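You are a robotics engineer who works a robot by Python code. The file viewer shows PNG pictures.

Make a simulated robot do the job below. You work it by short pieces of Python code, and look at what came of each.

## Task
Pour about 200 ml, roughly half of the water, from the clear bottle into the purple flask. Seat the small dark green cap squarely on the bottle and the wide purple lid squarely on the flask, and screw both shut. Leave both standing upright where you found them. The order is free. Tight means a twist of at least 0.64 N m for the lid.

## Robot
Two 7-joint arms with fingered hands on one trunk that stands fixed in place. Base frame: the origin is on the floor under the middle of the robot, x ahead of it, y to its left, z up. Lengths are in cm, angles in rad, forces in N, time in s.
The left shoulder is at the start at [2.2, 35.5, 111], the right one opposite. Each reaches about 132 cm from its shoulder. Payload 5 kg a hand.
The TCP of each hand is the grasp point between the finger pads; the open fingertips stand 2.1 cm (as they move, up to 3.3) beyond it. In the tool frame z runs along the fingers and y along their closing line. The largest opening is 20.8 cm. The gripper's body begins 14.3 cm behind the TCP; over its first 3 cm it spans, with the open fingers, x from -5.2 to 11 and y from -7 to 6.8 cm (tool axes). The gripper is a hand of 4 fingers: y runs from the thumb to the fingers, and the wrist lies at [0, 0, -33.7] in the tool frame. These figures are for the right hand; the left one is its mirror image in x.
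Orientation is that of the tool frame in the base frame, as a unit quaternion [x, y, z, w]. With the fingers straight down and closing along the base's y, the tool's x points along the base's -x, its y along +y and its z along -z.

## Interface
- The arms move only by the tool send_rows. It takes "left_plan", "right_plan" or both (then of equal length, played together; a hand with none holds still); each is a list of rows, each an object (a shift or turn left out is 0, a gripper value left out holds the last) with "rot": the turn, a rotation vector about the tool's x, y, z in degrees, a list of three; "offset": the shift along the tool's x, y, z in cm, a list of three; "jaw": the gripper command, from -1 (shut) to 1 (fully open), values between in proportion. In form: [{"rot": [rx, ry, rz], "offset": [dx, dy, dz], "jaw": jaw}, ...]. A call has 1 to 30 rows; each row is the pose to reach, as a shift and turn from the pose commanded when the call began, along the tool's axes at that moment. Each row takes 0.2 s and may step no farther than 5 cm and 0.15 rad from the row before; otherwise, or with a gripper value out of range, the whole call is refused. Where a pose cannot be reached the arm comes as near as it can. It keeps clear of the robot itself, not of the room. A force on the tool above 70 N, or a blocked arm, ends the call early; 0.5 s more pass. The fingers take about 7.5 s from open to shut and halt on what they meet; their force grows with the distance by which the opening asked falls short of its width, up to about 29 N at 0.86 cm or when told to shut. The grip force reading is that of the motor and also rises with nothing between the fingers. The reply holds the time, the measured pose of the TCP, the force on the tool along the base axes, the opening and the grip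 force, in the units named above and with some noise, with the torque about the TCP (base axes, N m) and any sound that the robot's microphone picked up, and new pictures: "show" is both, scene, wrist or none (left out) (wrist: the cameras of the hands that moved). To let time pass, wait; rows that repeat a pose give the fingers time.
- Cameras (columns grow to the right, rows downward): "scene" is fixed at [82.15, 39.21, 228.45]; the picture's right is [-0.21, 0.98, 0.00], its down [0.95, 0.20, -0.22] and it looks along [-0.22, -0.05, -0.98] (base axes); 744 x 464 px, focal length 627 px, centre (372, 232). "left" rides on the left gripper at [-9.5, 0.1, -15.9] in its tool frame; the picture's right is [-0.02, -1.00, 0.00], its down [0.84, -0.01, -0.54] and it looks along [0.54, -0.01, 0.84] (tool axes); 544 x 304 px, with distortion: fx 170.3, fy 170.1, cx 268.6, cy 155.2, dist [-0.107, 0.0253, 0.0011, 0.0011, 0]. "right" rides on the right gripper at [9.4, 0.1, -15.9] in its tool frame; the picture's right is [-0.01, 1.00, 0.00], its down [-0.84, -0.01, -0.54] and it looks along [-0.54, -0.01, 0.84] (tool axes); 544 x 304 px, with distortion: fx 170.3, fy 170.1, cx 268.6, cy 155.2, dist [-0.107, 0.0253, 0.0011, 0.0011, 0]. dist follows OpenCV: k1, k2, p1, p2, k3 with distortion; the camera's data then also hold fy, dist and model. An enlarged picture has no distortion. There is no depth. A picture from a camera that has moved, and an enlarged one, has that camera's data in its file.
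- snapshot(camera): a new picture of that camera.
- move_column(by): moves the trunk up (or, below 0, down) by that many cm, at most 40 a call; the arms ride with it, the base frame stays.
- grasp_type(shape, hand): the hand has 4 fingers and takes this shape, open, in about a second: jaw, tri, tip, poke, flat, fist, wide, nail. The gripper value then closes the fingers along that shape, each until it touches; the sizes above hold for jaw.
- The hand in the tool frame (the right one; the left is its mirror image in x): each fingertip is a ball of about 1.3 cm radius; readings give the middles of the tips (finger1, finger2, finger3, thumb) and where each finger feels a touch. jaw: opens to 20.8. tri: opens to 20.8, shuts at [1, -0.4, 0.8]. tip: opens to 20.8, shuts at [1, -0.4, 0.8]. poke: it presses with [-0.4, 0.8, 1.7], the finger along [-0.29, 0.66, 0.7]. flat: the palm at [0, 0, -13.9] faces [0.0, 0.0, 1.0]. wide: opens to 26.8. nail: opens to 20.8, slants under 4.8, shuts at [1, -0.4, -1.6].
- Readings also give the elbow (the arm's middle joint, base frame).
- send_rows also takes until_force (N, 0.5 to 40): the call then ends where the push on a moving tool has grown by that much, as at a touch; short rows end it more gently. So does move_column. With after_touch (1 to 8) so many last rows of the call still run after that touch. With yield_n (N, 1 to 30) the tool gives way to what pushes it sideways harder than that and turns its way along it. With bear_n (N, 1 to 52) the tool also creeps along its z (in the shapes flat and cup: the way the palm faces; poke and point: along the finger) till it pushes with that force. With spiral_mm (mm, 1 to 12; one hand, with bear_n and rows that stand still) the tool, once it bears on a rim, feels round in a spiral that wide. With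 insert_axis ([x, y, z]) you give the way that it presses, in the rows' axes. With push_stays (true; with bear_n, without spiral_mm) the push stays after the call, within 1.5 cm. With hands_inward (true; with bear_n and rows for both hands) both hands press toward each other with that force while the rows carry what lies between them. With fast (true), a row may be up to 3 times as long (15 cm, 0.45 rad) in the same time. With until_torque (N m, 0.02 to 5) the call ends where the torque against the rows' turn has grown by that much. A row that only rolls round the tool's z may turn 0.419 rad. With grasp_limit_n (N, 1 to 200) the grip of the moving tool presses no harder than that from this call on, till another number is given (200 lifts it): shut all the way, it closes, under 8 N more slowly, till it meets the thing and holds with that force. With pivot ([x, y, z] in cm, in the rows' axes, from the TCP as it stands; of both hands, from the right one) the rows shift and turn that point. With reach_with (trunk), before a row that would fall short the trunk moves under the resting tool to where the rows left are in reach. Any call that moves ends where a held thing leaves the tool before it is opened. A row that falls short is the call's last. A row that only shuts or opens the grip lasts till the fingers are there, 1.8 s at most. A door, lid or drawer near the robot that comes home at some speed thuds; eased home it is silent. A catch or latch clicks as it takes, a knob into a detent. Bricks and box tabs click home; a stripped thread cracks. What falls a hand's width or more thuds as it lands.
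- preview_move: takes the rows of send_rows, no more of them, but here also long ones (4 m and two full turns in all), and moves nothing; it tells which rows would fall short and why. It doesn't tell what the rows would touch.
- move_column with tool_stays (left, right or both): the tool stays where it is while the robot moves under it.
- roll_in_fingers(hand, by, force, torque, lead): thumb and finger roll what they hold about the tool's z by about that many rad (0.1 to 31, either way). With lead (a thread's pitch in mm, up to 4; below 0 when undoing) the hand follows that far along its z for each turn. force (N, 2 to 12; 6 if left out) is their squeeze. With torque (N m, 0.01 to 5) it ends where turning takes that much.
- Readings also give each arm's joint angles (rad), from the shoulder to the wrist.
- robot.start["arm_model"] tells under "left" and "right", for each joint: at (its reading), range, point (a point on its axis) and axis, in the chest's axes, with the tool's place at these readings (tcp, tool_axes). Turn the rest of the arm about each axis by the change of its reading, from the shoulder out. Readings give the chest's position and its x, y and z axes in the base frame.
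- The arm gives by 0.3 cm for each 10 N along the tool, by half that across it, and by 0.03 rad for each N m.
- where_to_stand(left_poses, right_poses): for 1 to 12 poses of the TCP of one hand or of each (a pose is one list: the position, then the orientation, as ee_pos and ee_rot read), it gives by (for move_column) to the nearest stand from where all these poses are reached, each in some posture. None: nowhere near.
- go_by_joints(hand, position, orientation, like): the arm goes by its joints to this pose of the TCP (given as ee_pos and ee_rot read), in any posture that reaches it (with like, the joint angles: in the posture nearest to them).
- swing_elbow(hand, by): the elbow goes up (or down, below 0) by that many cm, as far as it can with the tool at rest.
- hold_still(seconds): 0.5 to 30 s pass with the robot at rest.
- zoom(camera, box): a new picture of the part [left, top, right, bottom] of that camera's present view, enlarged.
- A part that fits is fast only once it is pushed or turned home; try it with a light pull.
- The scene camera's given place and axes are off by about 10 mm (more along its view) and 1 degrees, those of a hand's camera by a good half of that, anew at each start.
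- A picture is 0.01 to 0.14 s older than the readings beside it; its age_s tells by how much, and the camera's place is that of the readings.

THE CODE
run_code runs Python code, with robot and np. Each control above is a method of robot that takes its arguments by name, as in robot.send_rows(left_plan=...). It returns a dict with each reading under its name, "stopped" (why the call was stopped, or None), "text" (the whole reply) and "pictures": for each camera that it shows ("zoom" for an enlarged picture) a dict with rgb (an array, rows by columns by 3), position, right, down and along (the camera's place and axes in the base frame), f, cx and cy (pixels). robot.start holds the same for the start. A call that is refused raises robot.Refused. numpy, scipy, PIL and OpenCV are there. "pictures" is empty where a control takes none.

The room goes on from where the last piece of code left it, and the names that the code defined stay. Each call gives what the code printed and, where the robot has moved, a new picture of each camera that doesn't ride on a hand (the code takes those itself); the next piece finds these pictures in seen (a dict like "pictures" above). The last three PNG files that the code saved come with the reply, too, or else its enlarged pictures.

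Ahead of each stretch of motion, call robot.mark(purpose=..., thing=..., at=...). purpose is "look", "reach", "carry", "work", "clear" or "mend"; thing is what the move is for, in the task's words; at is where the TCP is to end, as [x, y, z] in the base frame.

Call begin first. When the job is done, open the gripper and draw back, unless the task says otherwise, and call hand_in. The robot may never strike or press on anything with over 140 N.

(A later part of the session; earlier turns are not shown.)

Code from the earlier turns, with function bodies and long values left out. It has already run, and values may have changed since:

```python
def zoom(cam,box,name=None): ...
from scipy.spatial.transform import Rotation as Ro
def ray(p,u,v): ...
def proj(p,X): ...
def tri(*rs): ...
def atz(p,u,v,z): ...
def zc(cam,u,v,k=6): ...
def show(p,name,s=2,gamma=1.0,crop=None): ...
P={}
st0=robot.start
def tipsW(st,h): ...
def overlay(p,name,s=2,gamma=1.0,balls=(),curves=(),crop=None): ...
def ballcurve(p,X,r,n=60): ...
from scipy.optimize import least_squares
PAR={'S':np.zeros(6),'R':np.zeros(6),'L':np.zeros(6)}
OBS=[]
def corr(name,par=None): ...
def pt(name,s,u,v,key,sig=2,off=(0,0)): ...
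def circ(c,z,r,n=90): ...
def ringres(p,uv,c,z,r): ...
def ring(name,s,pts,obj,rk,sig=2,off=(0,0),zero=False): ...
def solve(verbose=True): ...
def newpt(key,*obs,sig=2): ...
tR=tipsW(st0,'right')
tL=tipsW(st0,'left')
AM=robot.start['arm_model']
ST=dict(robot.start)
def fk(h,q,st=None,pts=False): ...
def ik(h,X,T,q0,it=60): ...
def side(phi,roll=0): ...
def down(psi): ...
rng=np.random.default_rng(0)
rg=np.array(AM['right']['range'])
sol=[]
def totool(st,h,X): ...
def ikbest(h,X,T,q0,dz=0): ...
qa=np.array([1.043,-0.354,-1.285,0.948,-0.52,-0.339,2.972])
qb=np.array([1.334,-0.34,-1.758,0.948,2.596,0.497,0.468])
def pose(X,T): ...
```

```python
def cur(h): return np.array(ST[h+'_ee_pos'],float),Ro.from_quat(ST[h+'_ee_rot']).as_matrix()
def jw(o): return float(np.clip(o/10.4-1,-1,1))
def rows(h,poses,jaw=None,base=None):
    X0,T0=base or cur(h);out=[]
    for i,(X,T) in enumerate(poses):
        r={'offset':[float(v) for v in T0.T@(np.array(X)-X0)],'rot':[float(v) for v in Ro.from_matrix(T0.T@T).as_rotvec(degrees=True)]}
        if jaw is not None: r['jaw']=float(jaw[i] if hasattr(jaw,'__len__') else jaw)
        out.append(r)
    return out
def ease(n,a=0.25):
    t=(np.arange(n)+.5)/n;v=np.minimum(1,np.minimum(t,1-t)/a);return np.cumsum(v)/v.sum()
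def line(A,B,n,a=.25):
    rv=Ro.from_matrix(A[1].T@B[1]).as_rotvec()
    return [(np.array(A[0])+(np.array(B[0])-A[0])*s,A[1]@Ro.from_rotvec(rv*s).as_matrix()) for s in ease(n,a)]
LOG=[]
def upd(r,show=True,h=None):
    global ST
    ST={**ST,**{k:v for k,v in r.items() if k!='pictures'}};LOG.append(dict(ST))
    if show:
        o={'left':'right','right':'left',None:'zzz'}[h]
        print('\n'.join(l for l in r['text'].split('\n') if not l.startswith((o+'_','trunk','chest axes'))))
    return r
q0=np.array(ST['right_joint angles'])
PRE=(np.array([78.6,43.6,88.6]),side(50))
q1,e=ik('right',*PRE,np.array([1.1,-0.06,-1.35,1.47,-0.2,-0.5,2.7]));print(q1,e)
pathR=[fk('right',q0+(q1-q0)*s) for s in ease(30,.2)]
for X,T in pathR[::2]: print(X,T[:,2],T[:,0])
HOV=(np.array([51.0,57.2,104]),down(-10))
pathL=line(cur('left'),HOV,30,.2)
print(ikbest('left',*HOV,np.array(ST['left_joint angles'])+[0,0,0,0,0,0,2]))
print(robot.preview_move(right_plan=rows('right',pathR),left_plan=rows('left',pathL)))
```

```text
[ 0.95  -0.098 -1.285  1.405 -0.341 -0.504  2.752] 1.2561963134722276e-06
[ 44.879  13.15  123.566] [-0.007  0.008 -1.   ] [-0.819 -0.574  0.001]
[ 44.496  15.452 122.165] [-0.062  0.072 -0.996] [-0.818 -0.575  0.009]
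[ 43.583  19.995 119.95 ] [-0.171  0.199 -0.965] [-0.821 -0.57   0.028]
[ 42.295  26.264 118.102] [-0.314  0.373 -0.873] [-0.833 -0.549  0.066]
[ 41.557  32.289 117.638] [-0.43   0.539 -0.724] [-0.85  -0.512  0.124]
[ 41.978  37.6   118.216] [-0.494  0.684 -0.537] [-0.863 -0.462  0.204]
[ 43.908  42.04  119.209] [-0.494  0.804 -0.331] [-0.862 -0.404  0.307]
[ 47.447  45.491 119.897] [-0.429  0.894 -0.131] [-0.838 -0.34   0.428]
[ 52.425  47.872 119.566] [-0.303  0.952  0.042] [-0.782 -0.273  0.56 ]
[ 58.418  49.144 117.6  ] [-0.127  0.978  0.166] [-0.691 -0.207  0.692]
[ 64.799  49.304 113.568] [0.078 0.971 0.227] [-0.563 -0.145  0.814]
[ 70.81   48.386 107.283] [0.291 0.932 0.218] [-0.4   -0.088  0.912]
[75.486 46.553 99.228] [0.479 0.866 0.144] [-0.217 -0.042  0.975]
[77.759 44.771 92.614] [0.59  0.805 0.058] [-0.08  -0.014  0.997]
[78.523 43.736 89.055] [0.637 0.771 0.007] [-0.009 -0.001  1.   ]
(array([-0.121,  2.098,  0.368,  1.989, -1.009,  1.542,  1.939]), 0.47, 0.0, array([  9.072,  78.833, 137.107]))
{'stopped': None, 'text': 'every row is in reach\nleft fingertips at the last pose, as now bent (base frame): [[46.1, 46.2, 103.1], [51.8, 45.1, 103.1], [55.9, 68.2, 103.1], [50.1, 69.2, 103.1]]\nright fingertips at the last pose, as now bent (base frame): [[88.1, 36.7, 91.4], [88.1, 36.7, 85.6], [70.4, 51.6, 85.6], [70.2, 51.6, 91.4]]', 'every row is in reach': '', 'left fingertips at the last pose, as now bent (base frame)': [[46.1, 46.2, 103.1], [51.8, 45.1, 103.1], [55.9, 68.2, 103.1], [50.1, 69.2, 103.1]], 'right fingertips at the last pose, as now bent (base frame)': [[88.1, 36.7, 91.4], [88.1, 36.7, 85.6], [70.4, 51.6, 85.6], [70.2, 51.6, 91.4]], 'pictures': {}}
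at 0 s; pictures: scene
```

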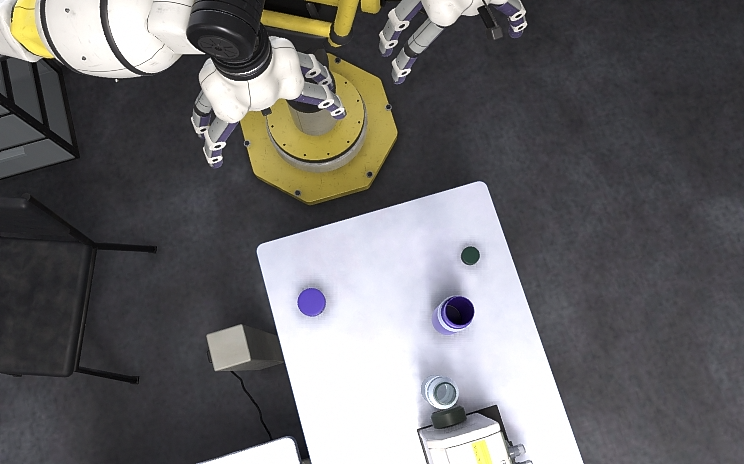

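```python
XR0,TR0=cur('right')
PRE=(np.array([78.4,42.0,88.6]),side(50))
rv=Ro.from_matrix(TR0.T@PRE[1]).as_rotvec();print(rv,np.linalg.norm(rv),Ro.from_matrix(TR0.T@pathR[15][1]).as_rotvec())
ss=ease(30,.2)
pathR2=[(np.r_[XR0[:2]+(PRE[0]-XR0)[:2]*s,XR0[2]+(PRE[0]-XR0)[2]*s**1.3],TR0@Ro.from_rotvec(rv*s).as_matrix()) for s in ss]
q=q0.copy()
for i,(X,T) in enumerate(pathR2):
    q,e=ik('right',X,T,q);J=fk('right',q,pts=True)[2]
    if i%2: print(X.round(1),T[:,2].round(2),q.round(2),round(e,3),J[3].round(0),J[5].round(0))
seq=pathR2[1::2]+[([84,54.2,88.6],side(50)),([82,50,103],side(50,-20)),([77,46.6,103],side(50,-88)),([82,50,103],side(50,-20)),([84,54.2,88.6],side(50)),PRE,([62,43,87],side(60)),([67.5,54,87],side(60))]
print(robot.preview_move(right_plan=rows('right',seq))['text'])
print(robot.preview_move(right_plan=rows('right',pathR2),left_plan=rows('left',pathL))['text'])
```

```text
[-2.08   0.272  2.082] 2.955726130762685 [-1.543  0.223  0.592]
[ 45.3  13.3 123.7] [-0.02  0.02 -1.  ] [ 2.15 -0.02 -1.26  1.39 -1.    1.89  2.6 ] 0.0 [ 44. -31. 140.] [ 46.  13. 157.]
[ 46.7  14.5 123. ] [-0.07  0.09 -0.99] [ 2.12 -0.   -1.27  1.37 -0.98  1.84  2.65] 0.0 [ 45. -32. 138.] [ 49.  11. 157.]
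[ 49.1  16.6 121.5] [-0.15  0.21 -0.97] [ 2.05  0.03 -1.27  1.36 -0.97  1.74  2.75] 0.0 [ 47. -33. 135.] [ 54.   9. 154.]
[ 51.9  19.  119.3] [-0.21  0.37 -0.91] [ 1.97  0.07 -1.28  1.37 -0.96  1.59  2.88] 0.0 [ 49. -36. 131.] [ 59.   7. 150.]
[ 54.6  21.4 116.7] [-0.24  0.52 -0.82] [ 1.92  0.13 -1.34  1.41 -0.91  1.39  2.97] 0.0 [ 50. -39. 129.] [ 63.   4. 144.]
[ 57.4  23.8 114. ] [-0.22  0.66 -0.72] [ 1.99  0.2  -1.57  1.46 -0.7   1.07  2.97] 0.0 [ 49. -42. 131.] [ 65.   2. 138.]
[ 60.2  26.3 111.1] [-0.18  0.78 -0.6 ] [ 2.01  0.23 -1.73  1.52 -0.53  0.79  2.97] 0.0 [ 48. -44. 132.] [ 66.   0. 131.]
[ 63.   28.7 108. ] [-0.1   0.87 -0.48] [ 1.98  0.24 -1.83  1.58 -0.39  0.53  2.97] 0.0 [ 49. -44. 130.] [ 66.  -1. 124.]
[ 65.8  31.1 104.7] [ 0.01  0.93 -0.36] [ 1.9   0.24 -1.86  1.63 -0.29  0.28  2.97] 0.0 [ 50. -44. 126.] [ 66.  -0. 117.]
[ 68.6  33.5 101.3] [ 0.14  0.96 -0.24] [ 1.77  0.22 -1.83  1.65 -0.23  0.04  2.97] 0.0 [ 52. -43. 120.] [ 64.   1. 110.]
[71.4 35.9 97.8] [ 0.28  0.95 -0.14] [ 1.6   0.19 -1.76  1.65 -0.21 -0.18  2.97] 0.0 [ 53. -42. 111.] [ 62.   4. 103.]
[74.2 38.4 94.2] [ 0.43  0.9  -0.07] [ 1.39  0.13 -1.65  1.6  -0.24 -0.37  2.97] 0.0 [ 52. -38. 101.] [60.  8. 96.]
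[76.5 40.4 91.1] [ 0.55  0.83 -0.02] [ 1.21  0.05 -1.53  1.53 -0.31 -0.49  2.97] 0.0 [ 50. -34.  93.] [58. 12. 92.]
[77.9 41.6 89.2] [ 0.62  0.78 -0.  ] [ 1.1  -0.02 -1.45  1.47 -0.37 -0.54  2.97] 0.0 [ 48. -31.  88.] [57. 15. 89.]
[78.4 42.  88.6] [0.64 0.77 0.  ] [ 1.06 -0.04 -1.42  1.45 -0.39 -0.56  2.97] 0.0 [ 47. -30.  86.] [57. 16. 89.]
every row is in reach
right fingertips at the last pose, as now bent (base frame): [[78.1, 48.9, 89.8], [78.1, 48.9, 84.0], [58.0, 60.5, 84.0], [57.9, 60.5, 89.8]]
every row is in reach
left fingertips at the last pose, as now bent (base frame): [[46.1, 46.2, 103.1], [51.8, 45.1, 103.1], [55.9, 68.2, 103.1], [50.1, 69.2, 103.1]]
right fingertips at the last pose, as now bent (base frame): [[87.9, 35.1, 91.4], [87.9, 35.1, 85.6], [70.2, 50.0, 85.6], [70.0, 50.0, 91.4]]
at 0 s; pictures: scene
```

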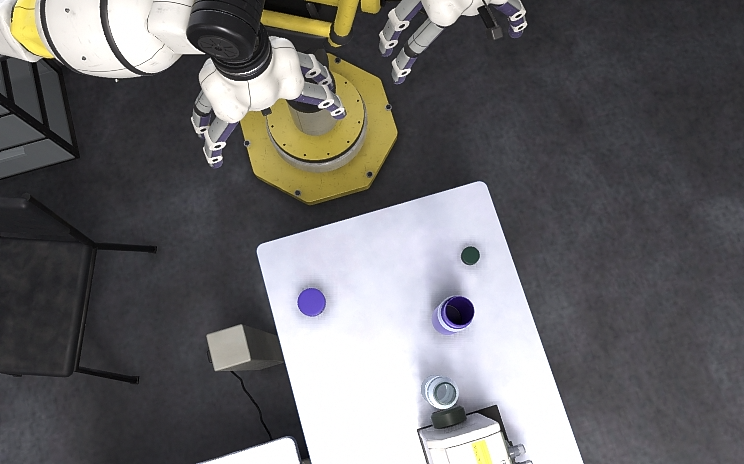

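```python
robot.mark(purpose='reach',thing='clear bottle (right hand) and small dark green cap (left hand)',at=[float(v) for v in PRE[0]])
r=upd(robot.send_rows(right_plan=rows('right',pathR2,jw(9.2)),left_plan=rows('left',pathL,jw(5.0)),show='wrist'))
st1=dict(ST)
show(r['pictures']['right'],'a.png',2.5,0.8);show(r['pictures']['left'],'b.png',2.5,0.8)
```

```text
time: 6.5
left_ee_pos: [50.96, 57.22, 103.95]
left_ee_rot: [0.996, -0.088, 0.002, 0.001]
left_wrist_force: [-0.8, -0.2, 0.0]
left_torque: [0.0, 0.02, -0.03]
left_opening: 5.07
left_gripper_force: 0.1
left_shape: jaw
left_fingertips: [[-2.85, 3.77, 0.79], [2.93, 3.79, 0.76], [2.88, -3.7, 0.81], [-2.85, -3.83, 0.85]]
left_joint angles: [-0.024, 2.339, 0.108, 1.991, -0.833, 1.325, 1.775]
left_elbow: [6.86, 71.92, 146.4]
right_ee_pos: [78.54, 41.89, 88.55]
right_ee_rot: [0.641, 0.301, 0.64, -0.299]
right_wrist_force: [0.3, 0.1, 0.4]
right_torque: [0.03, 0.02, -0.04]
right_opening: 9.1
right_gripper_force: 0.0
right_shape: jaw
right_fingertips: [[2.95, 5.92, 0.99], [-2.88, 5.9, 0.88], [-2.83, -5.92, 0.89], [2.84, -5.92, 0.89]]
right_joint angles: [0.86, -0.093, -1.176, 1.445, -0.241, -0.476, 2.525]
right_elbow: [41.38, -27.43, 78.7]
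left joints allow a turn about the tool's z of: [5.061, -1.396]
right joints allow a turn about the tool's z of: [1.222, -3.142]
chest position: [0.15, 0.12, 110.93]
at 6 s; pictures: scene, a.png, b.png
```

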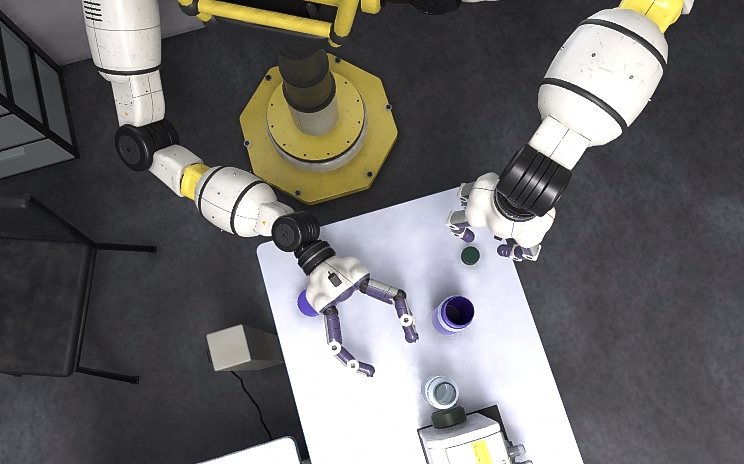

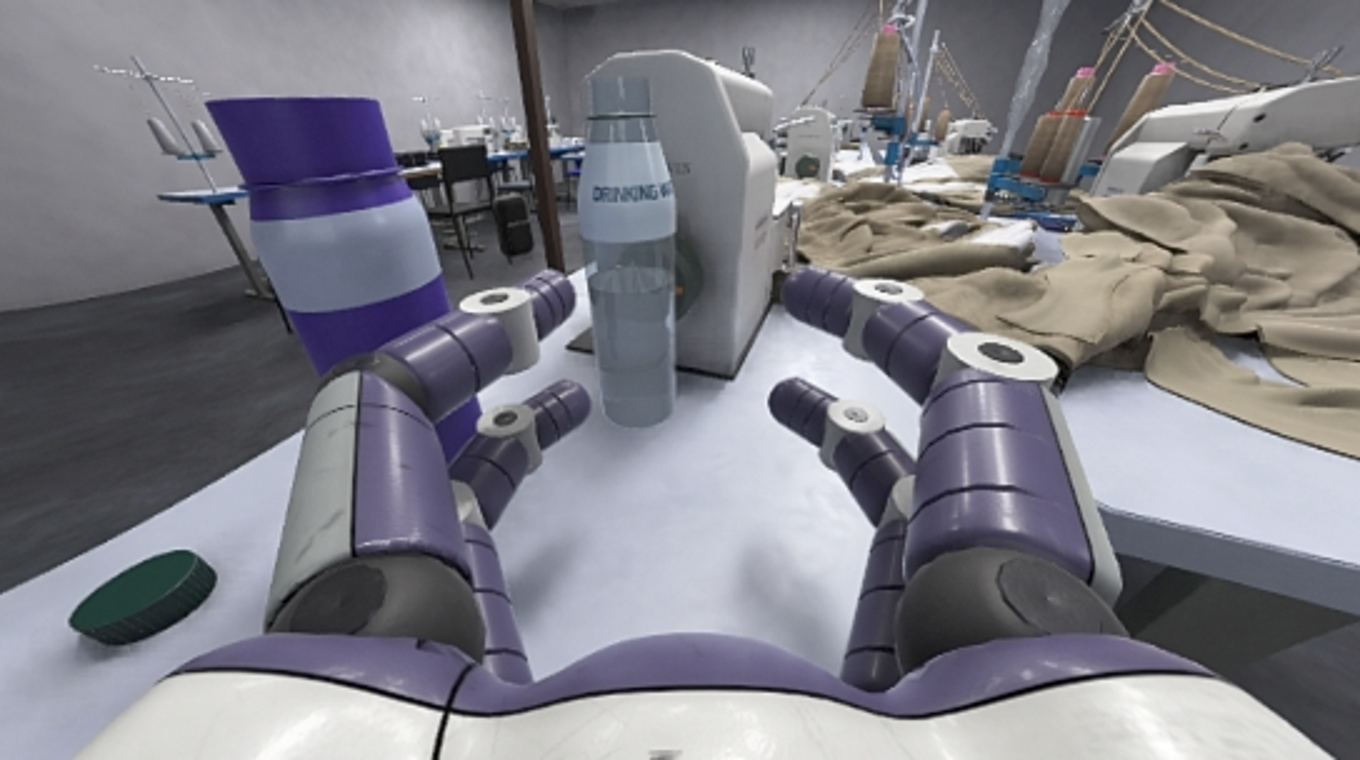

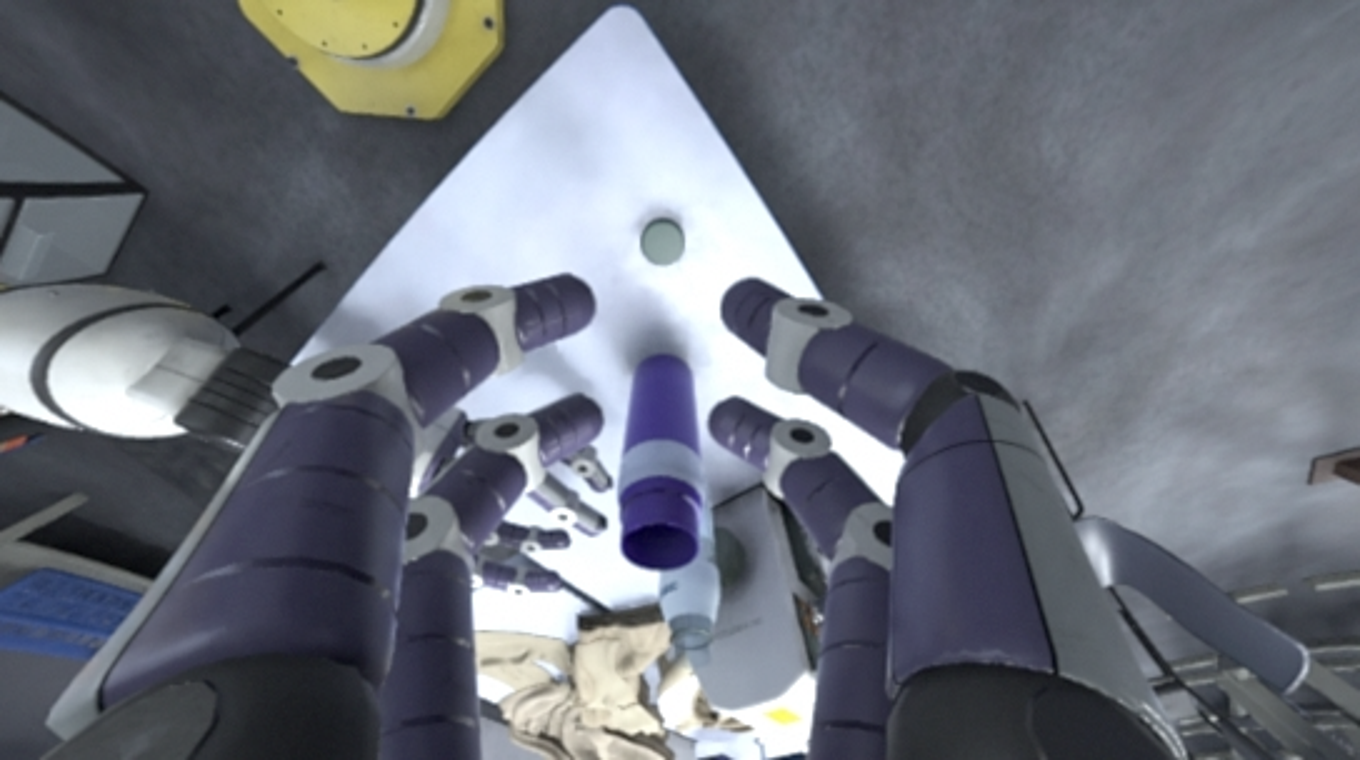

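```python
P['R1_bot']=zoom('right',[200,20,320,180]);P['R1_botT']=zoom('right',[215,20,290,105]);P['R1_fl']=zoom('right',[70,25,200,140]);P['R1_cap']=zoom('right',[20,210,95,265])
P['L1_cap']=zc('left',265,96);P['L1_fl']=zoom('left',[220,135,320,275]);P['L1_base']=zoom('left',[95,0,205,55]);P['L1_tips']=zoom('left',[190,100,340,190]);P['R1_tips']=zoom('right',[185,95,365,185])
P['S_rh1']=zoom('scene',[295,255,500,440]);P['S_lh1']=zoom('scene',[425,170,560,275])
show(P['R1_bot'],'a.png',3,0.8);show(P['R1_botT'],'b.png',3,0.8);show(P['R1_fl'],'c.png',3,0.8)
```

```text
at 6 s; pictures: a.png, b.png, c.png
```

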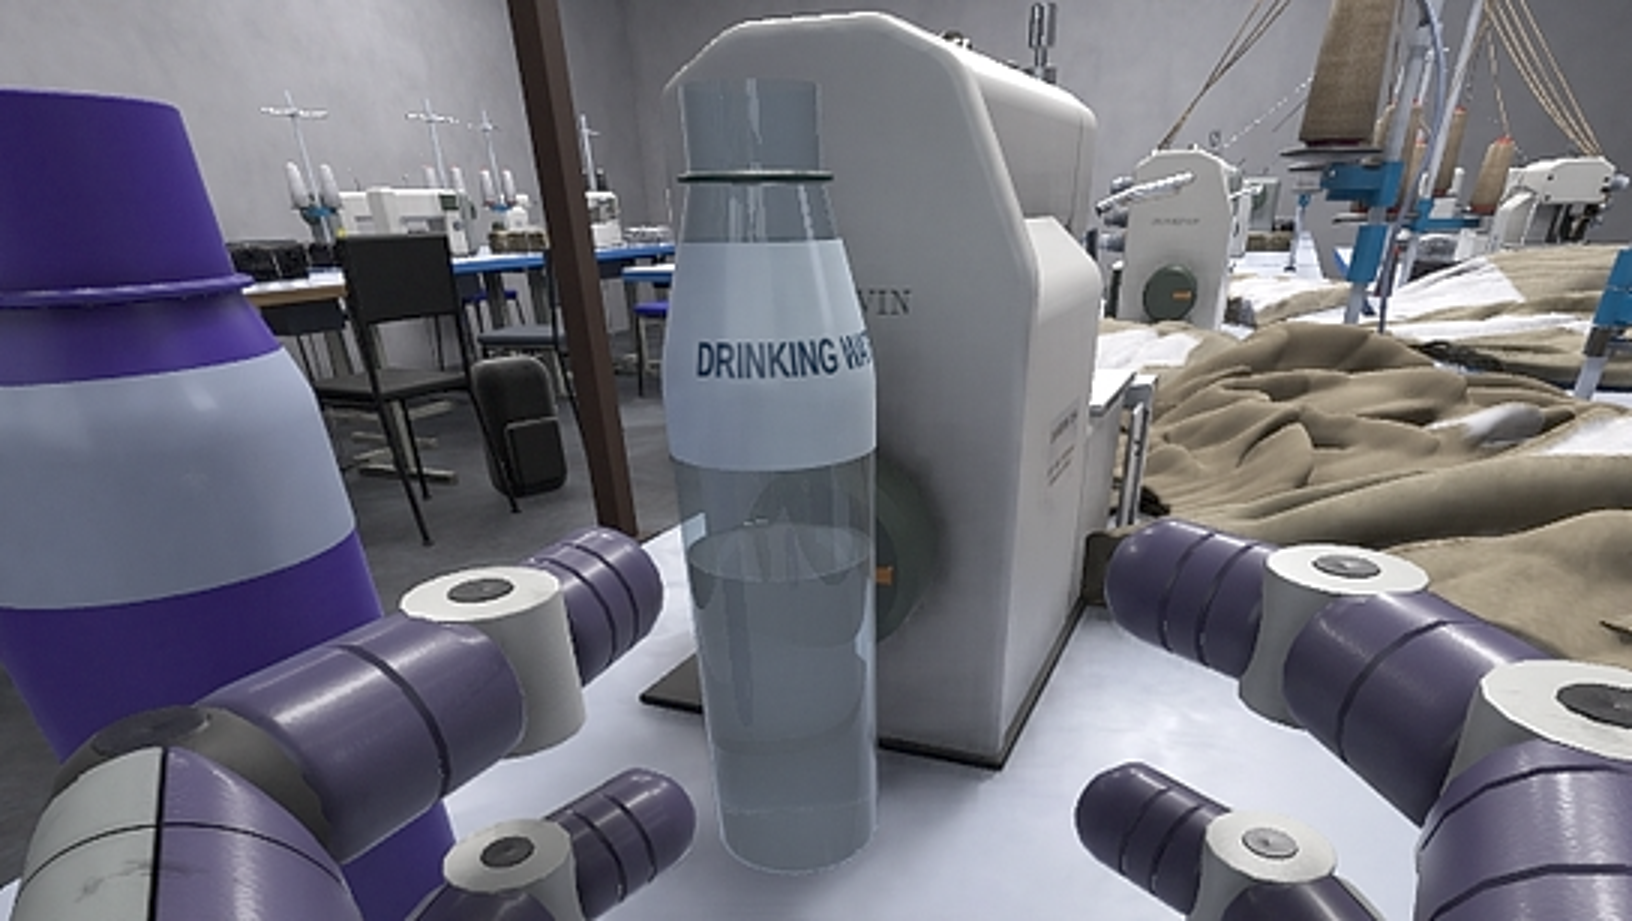

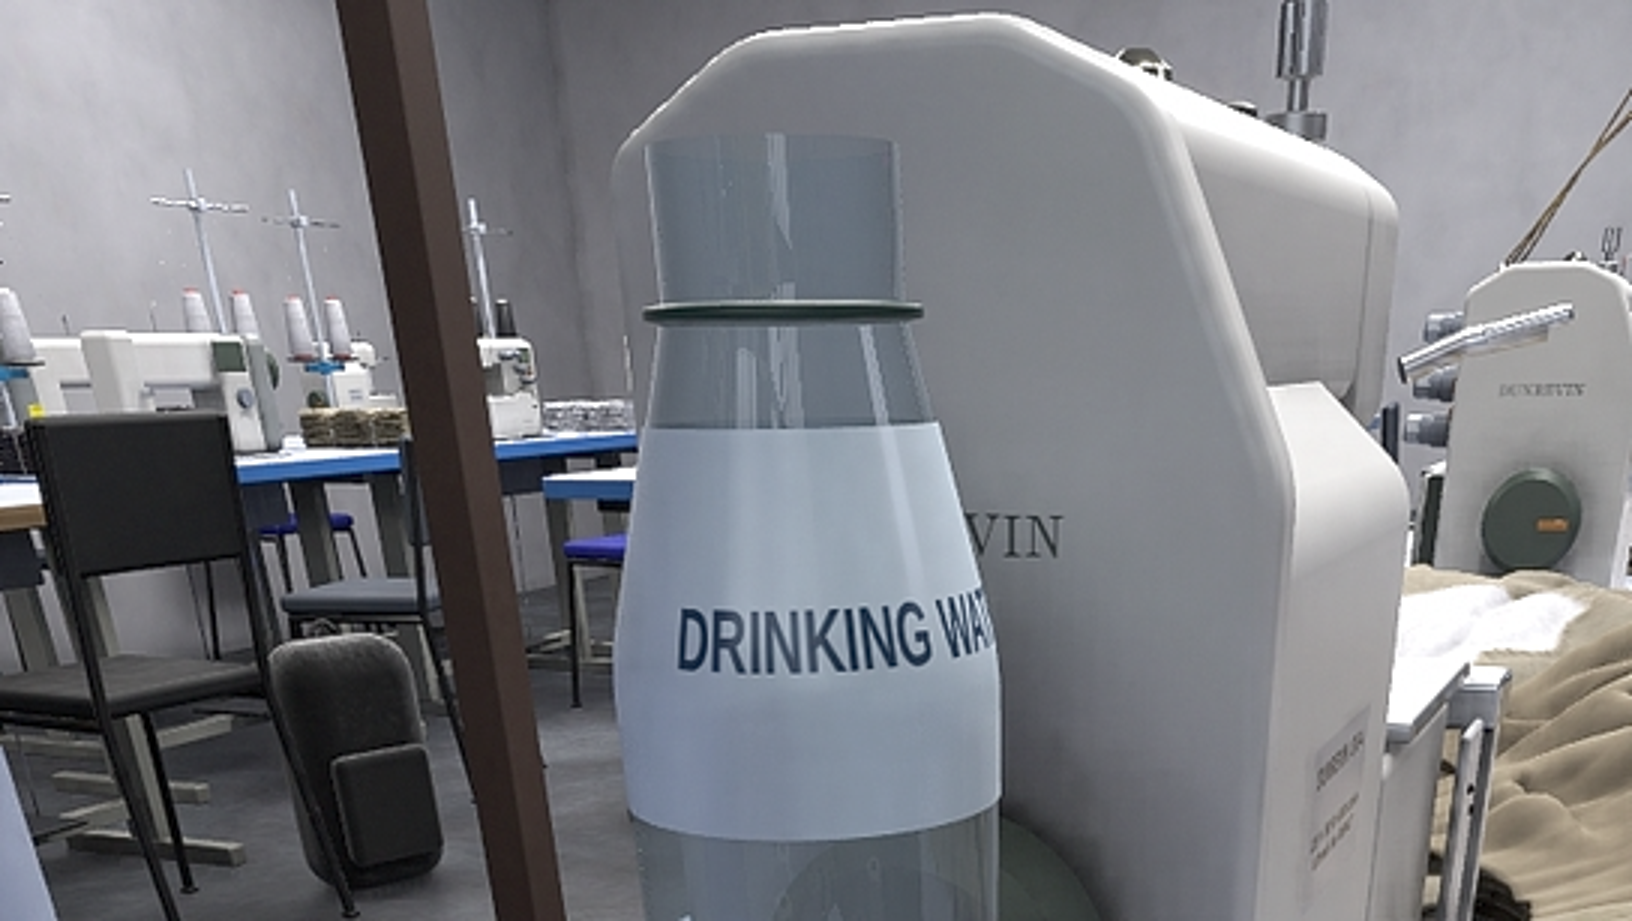

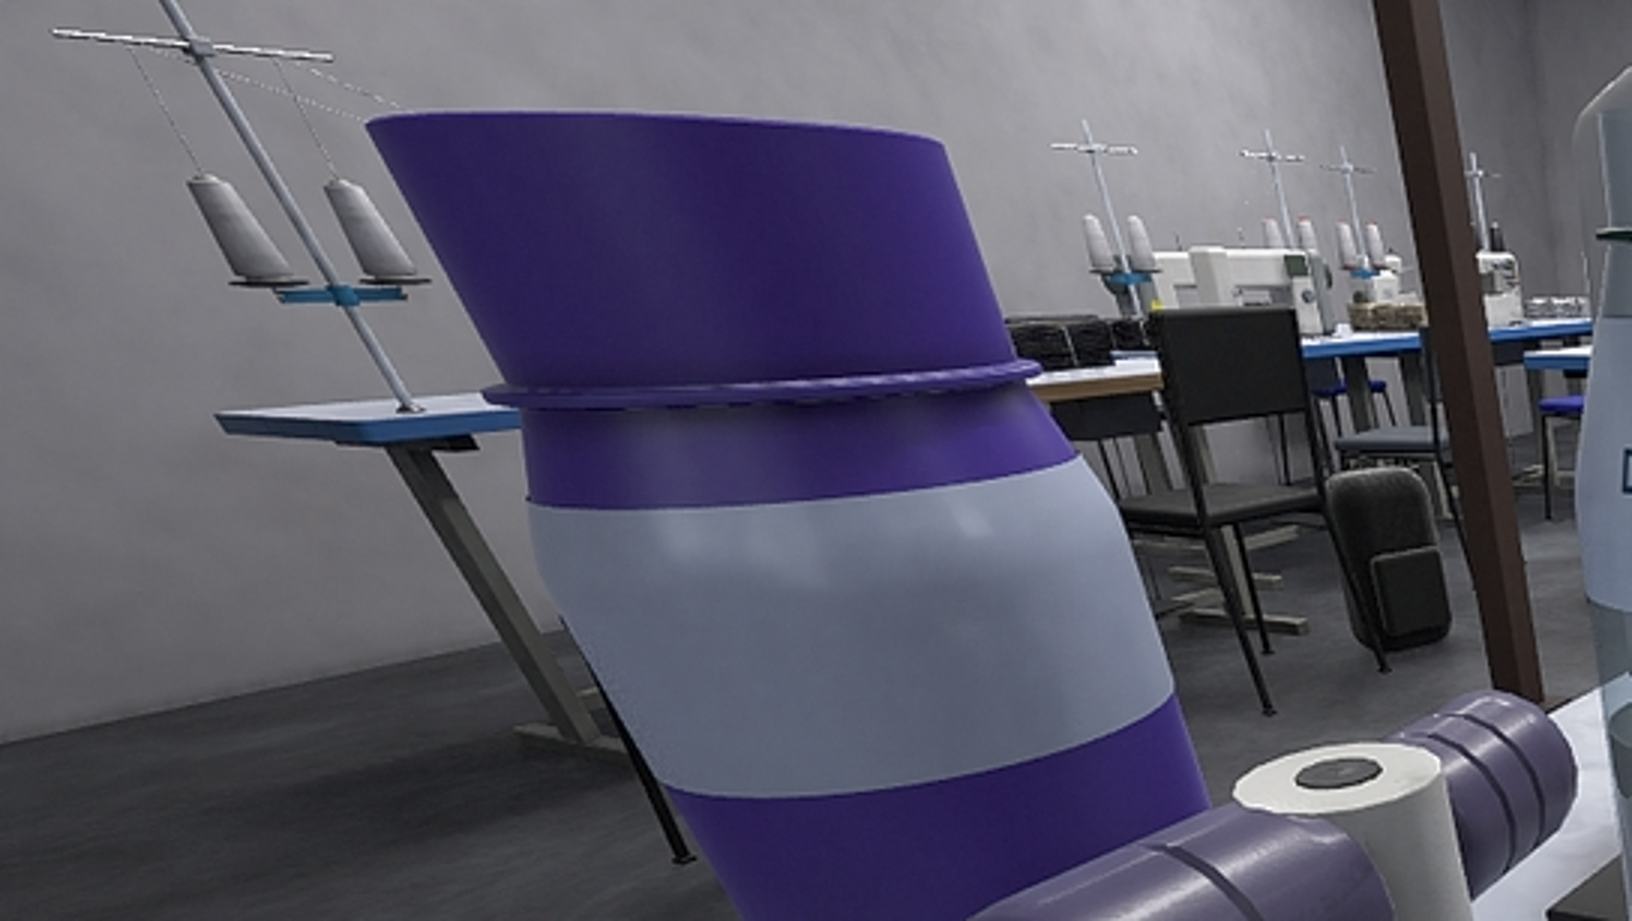

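```python
show(P['L1_cap'],'a.png',3,1.3);show(P['L1_fl'],'b.png',3,1.0)
overlay(corr('S_rh1'),'c.png',2,0.8,[(x,1.3) for x in tipsW(st1,'right')]);print(proj(corr('S_rh1'),tipsW(st1,'right'))*2)
```

```text
[[602.008 589.384]
 [601.926 585.772]
 [811.929 418.805]
 [819.495 413.076]]
at 6 s; pictures: a.png, b.png, c.png
```

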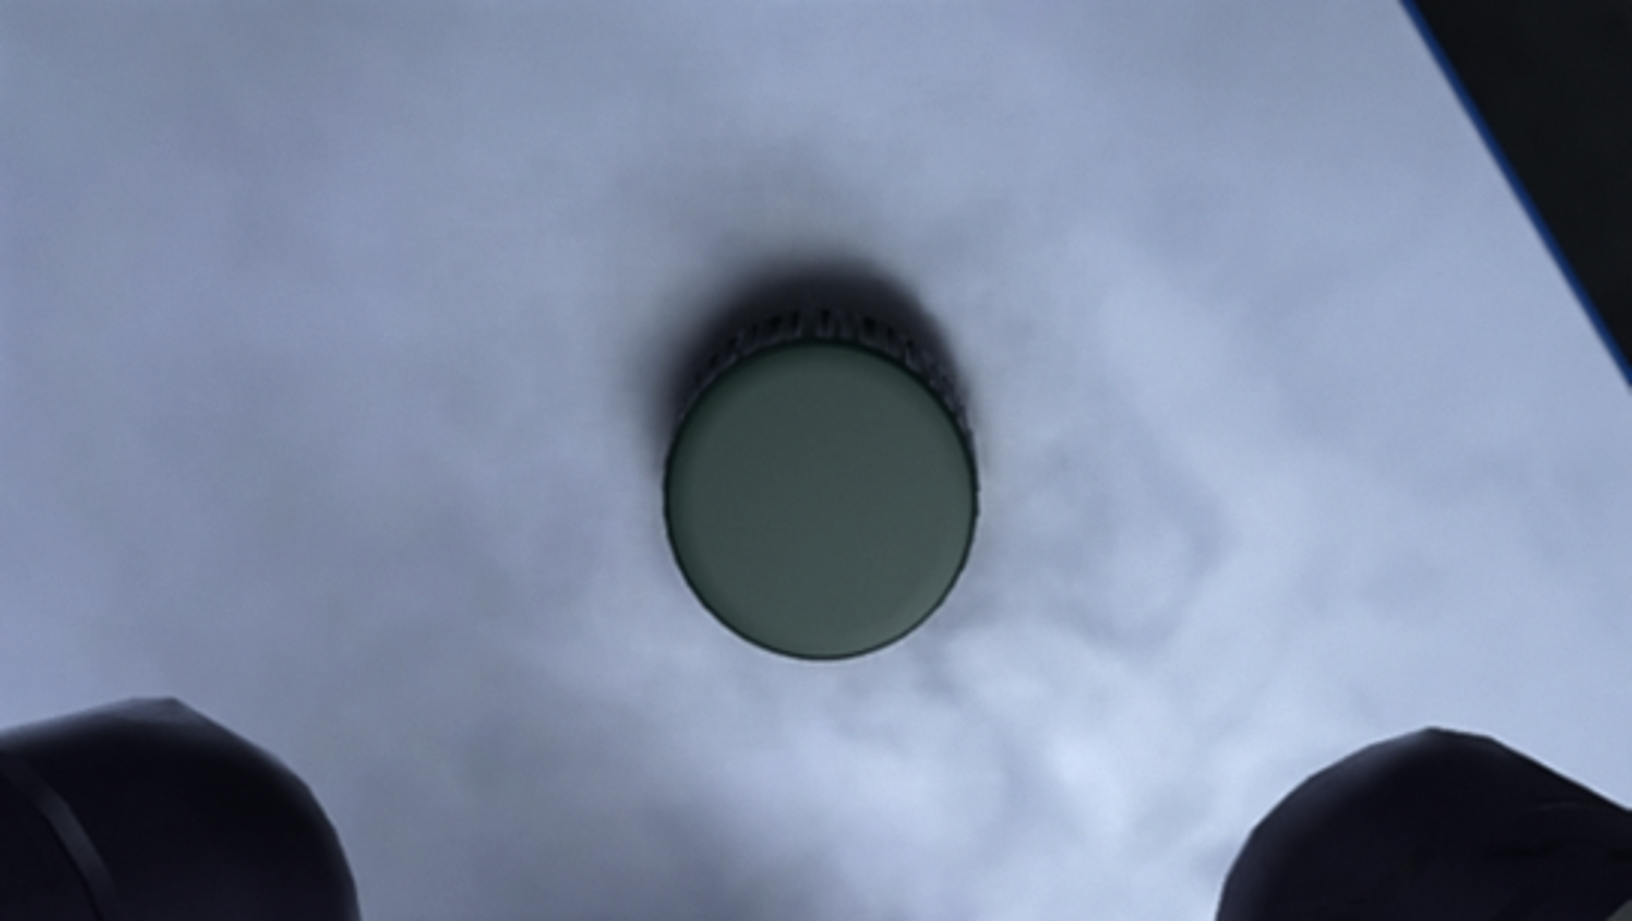

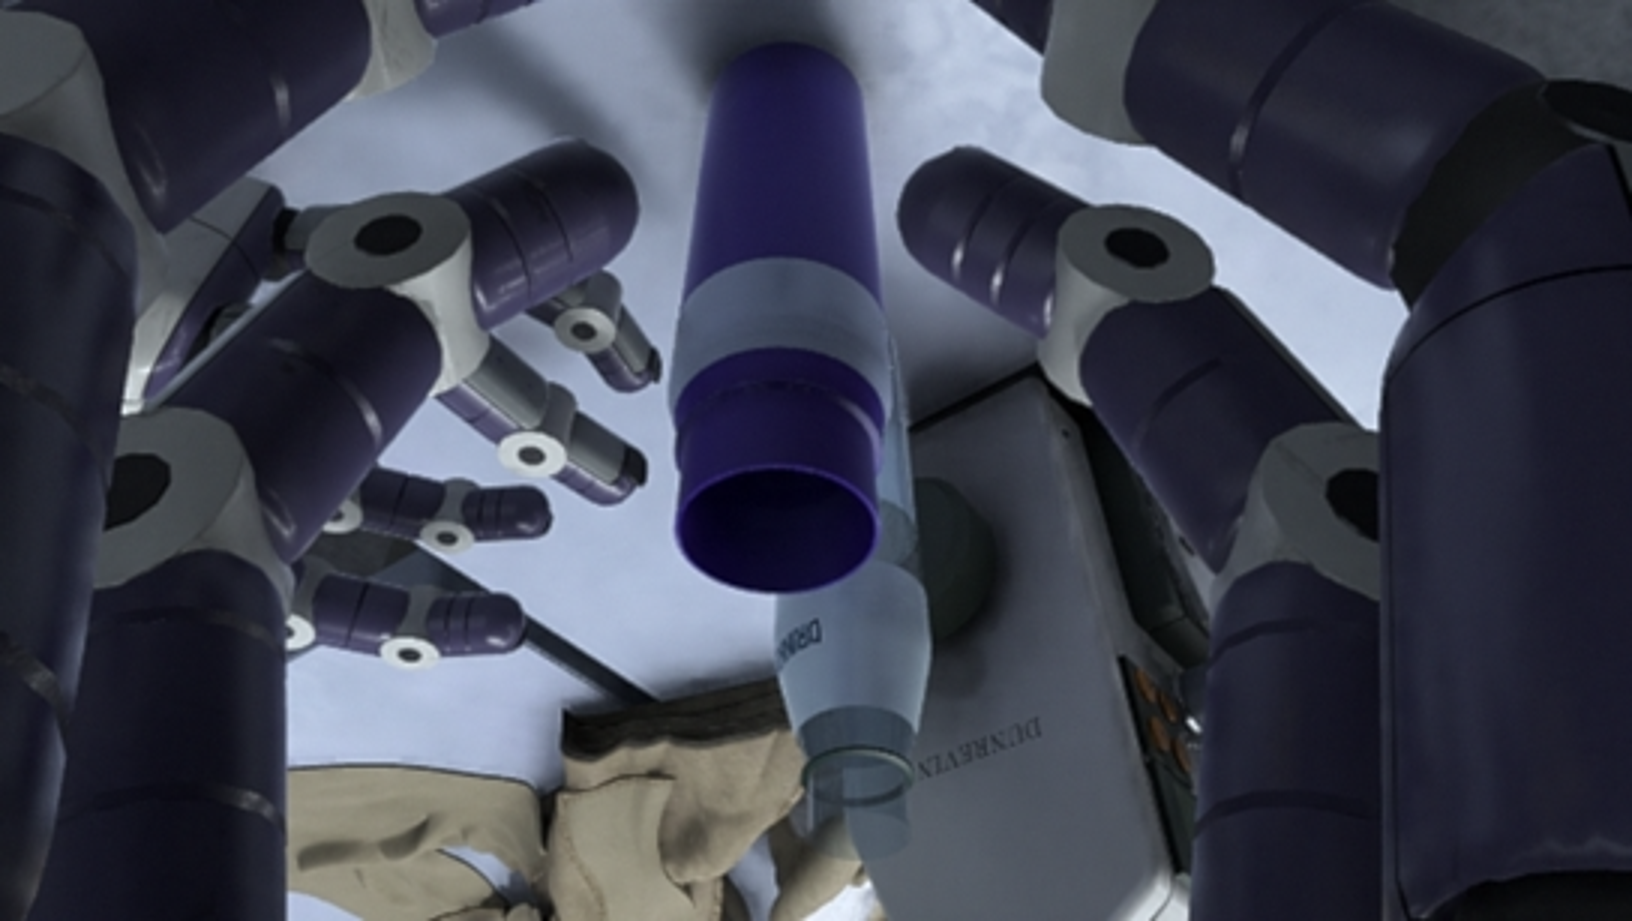

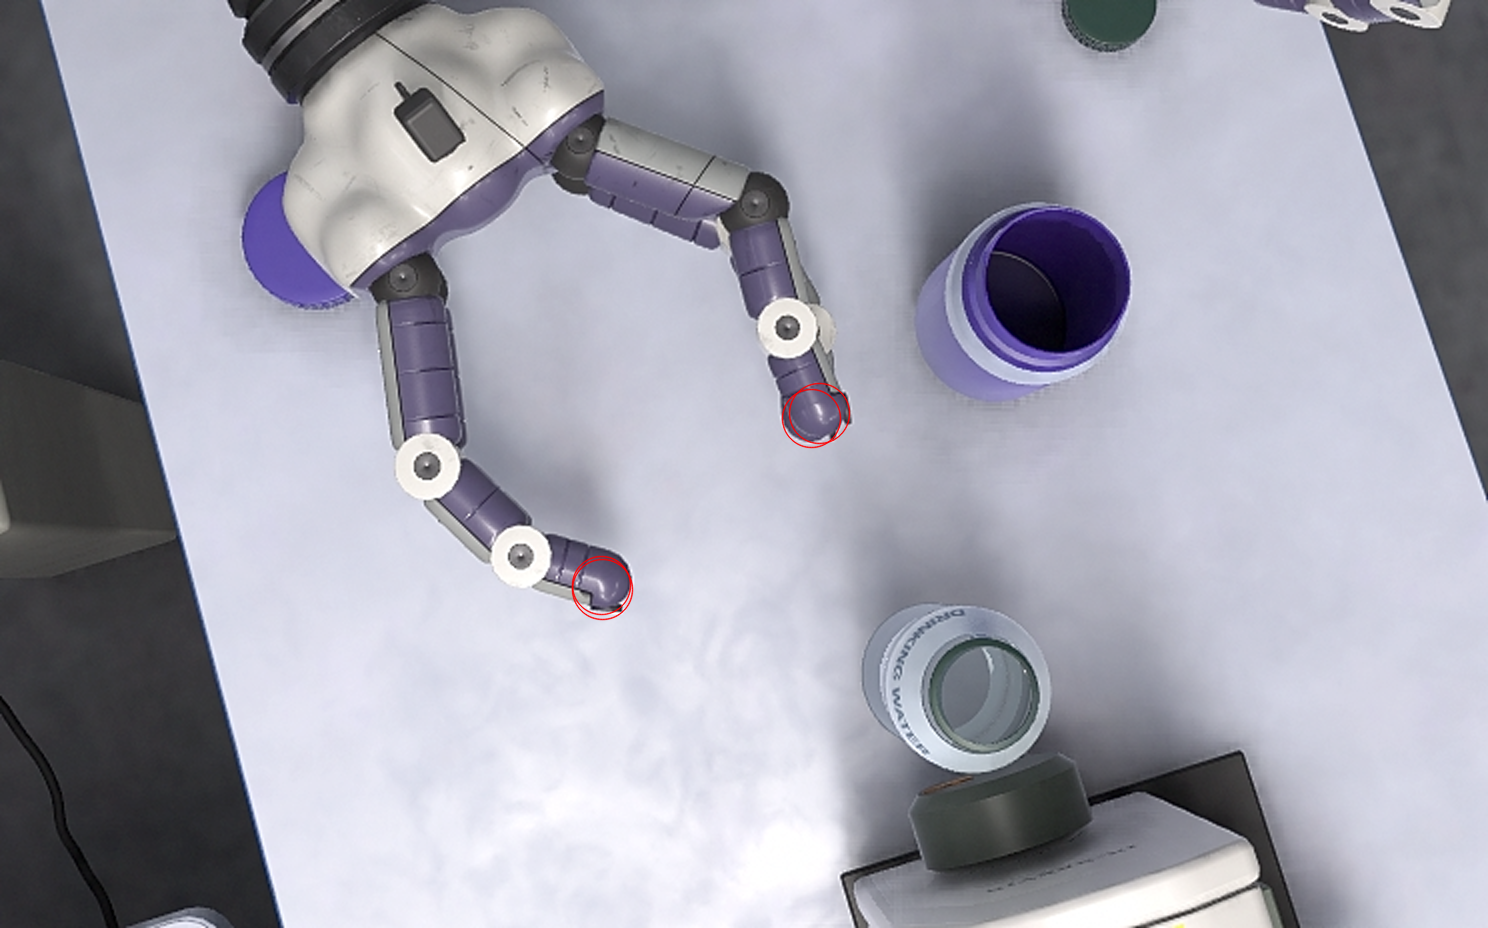

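```python
show(P['L1_base'],'a.png',3,1.0);show(P['R1_cap'],'b.png',3,0.7)
overlay(corr('S_lh1'),'c.png',2,0.8,[(x,1.3) for x in tipsW(st1,'left')]);print(proj(corr('S_lh1'),tipsW(st1,'left'))*2)
```

```text
[[624.803 367.051]
 [536.322 593.017]
 [845.031 713.948]
 [934.794 489.692]]
at 6 s; pictures: a.png, b.png, c.png
```

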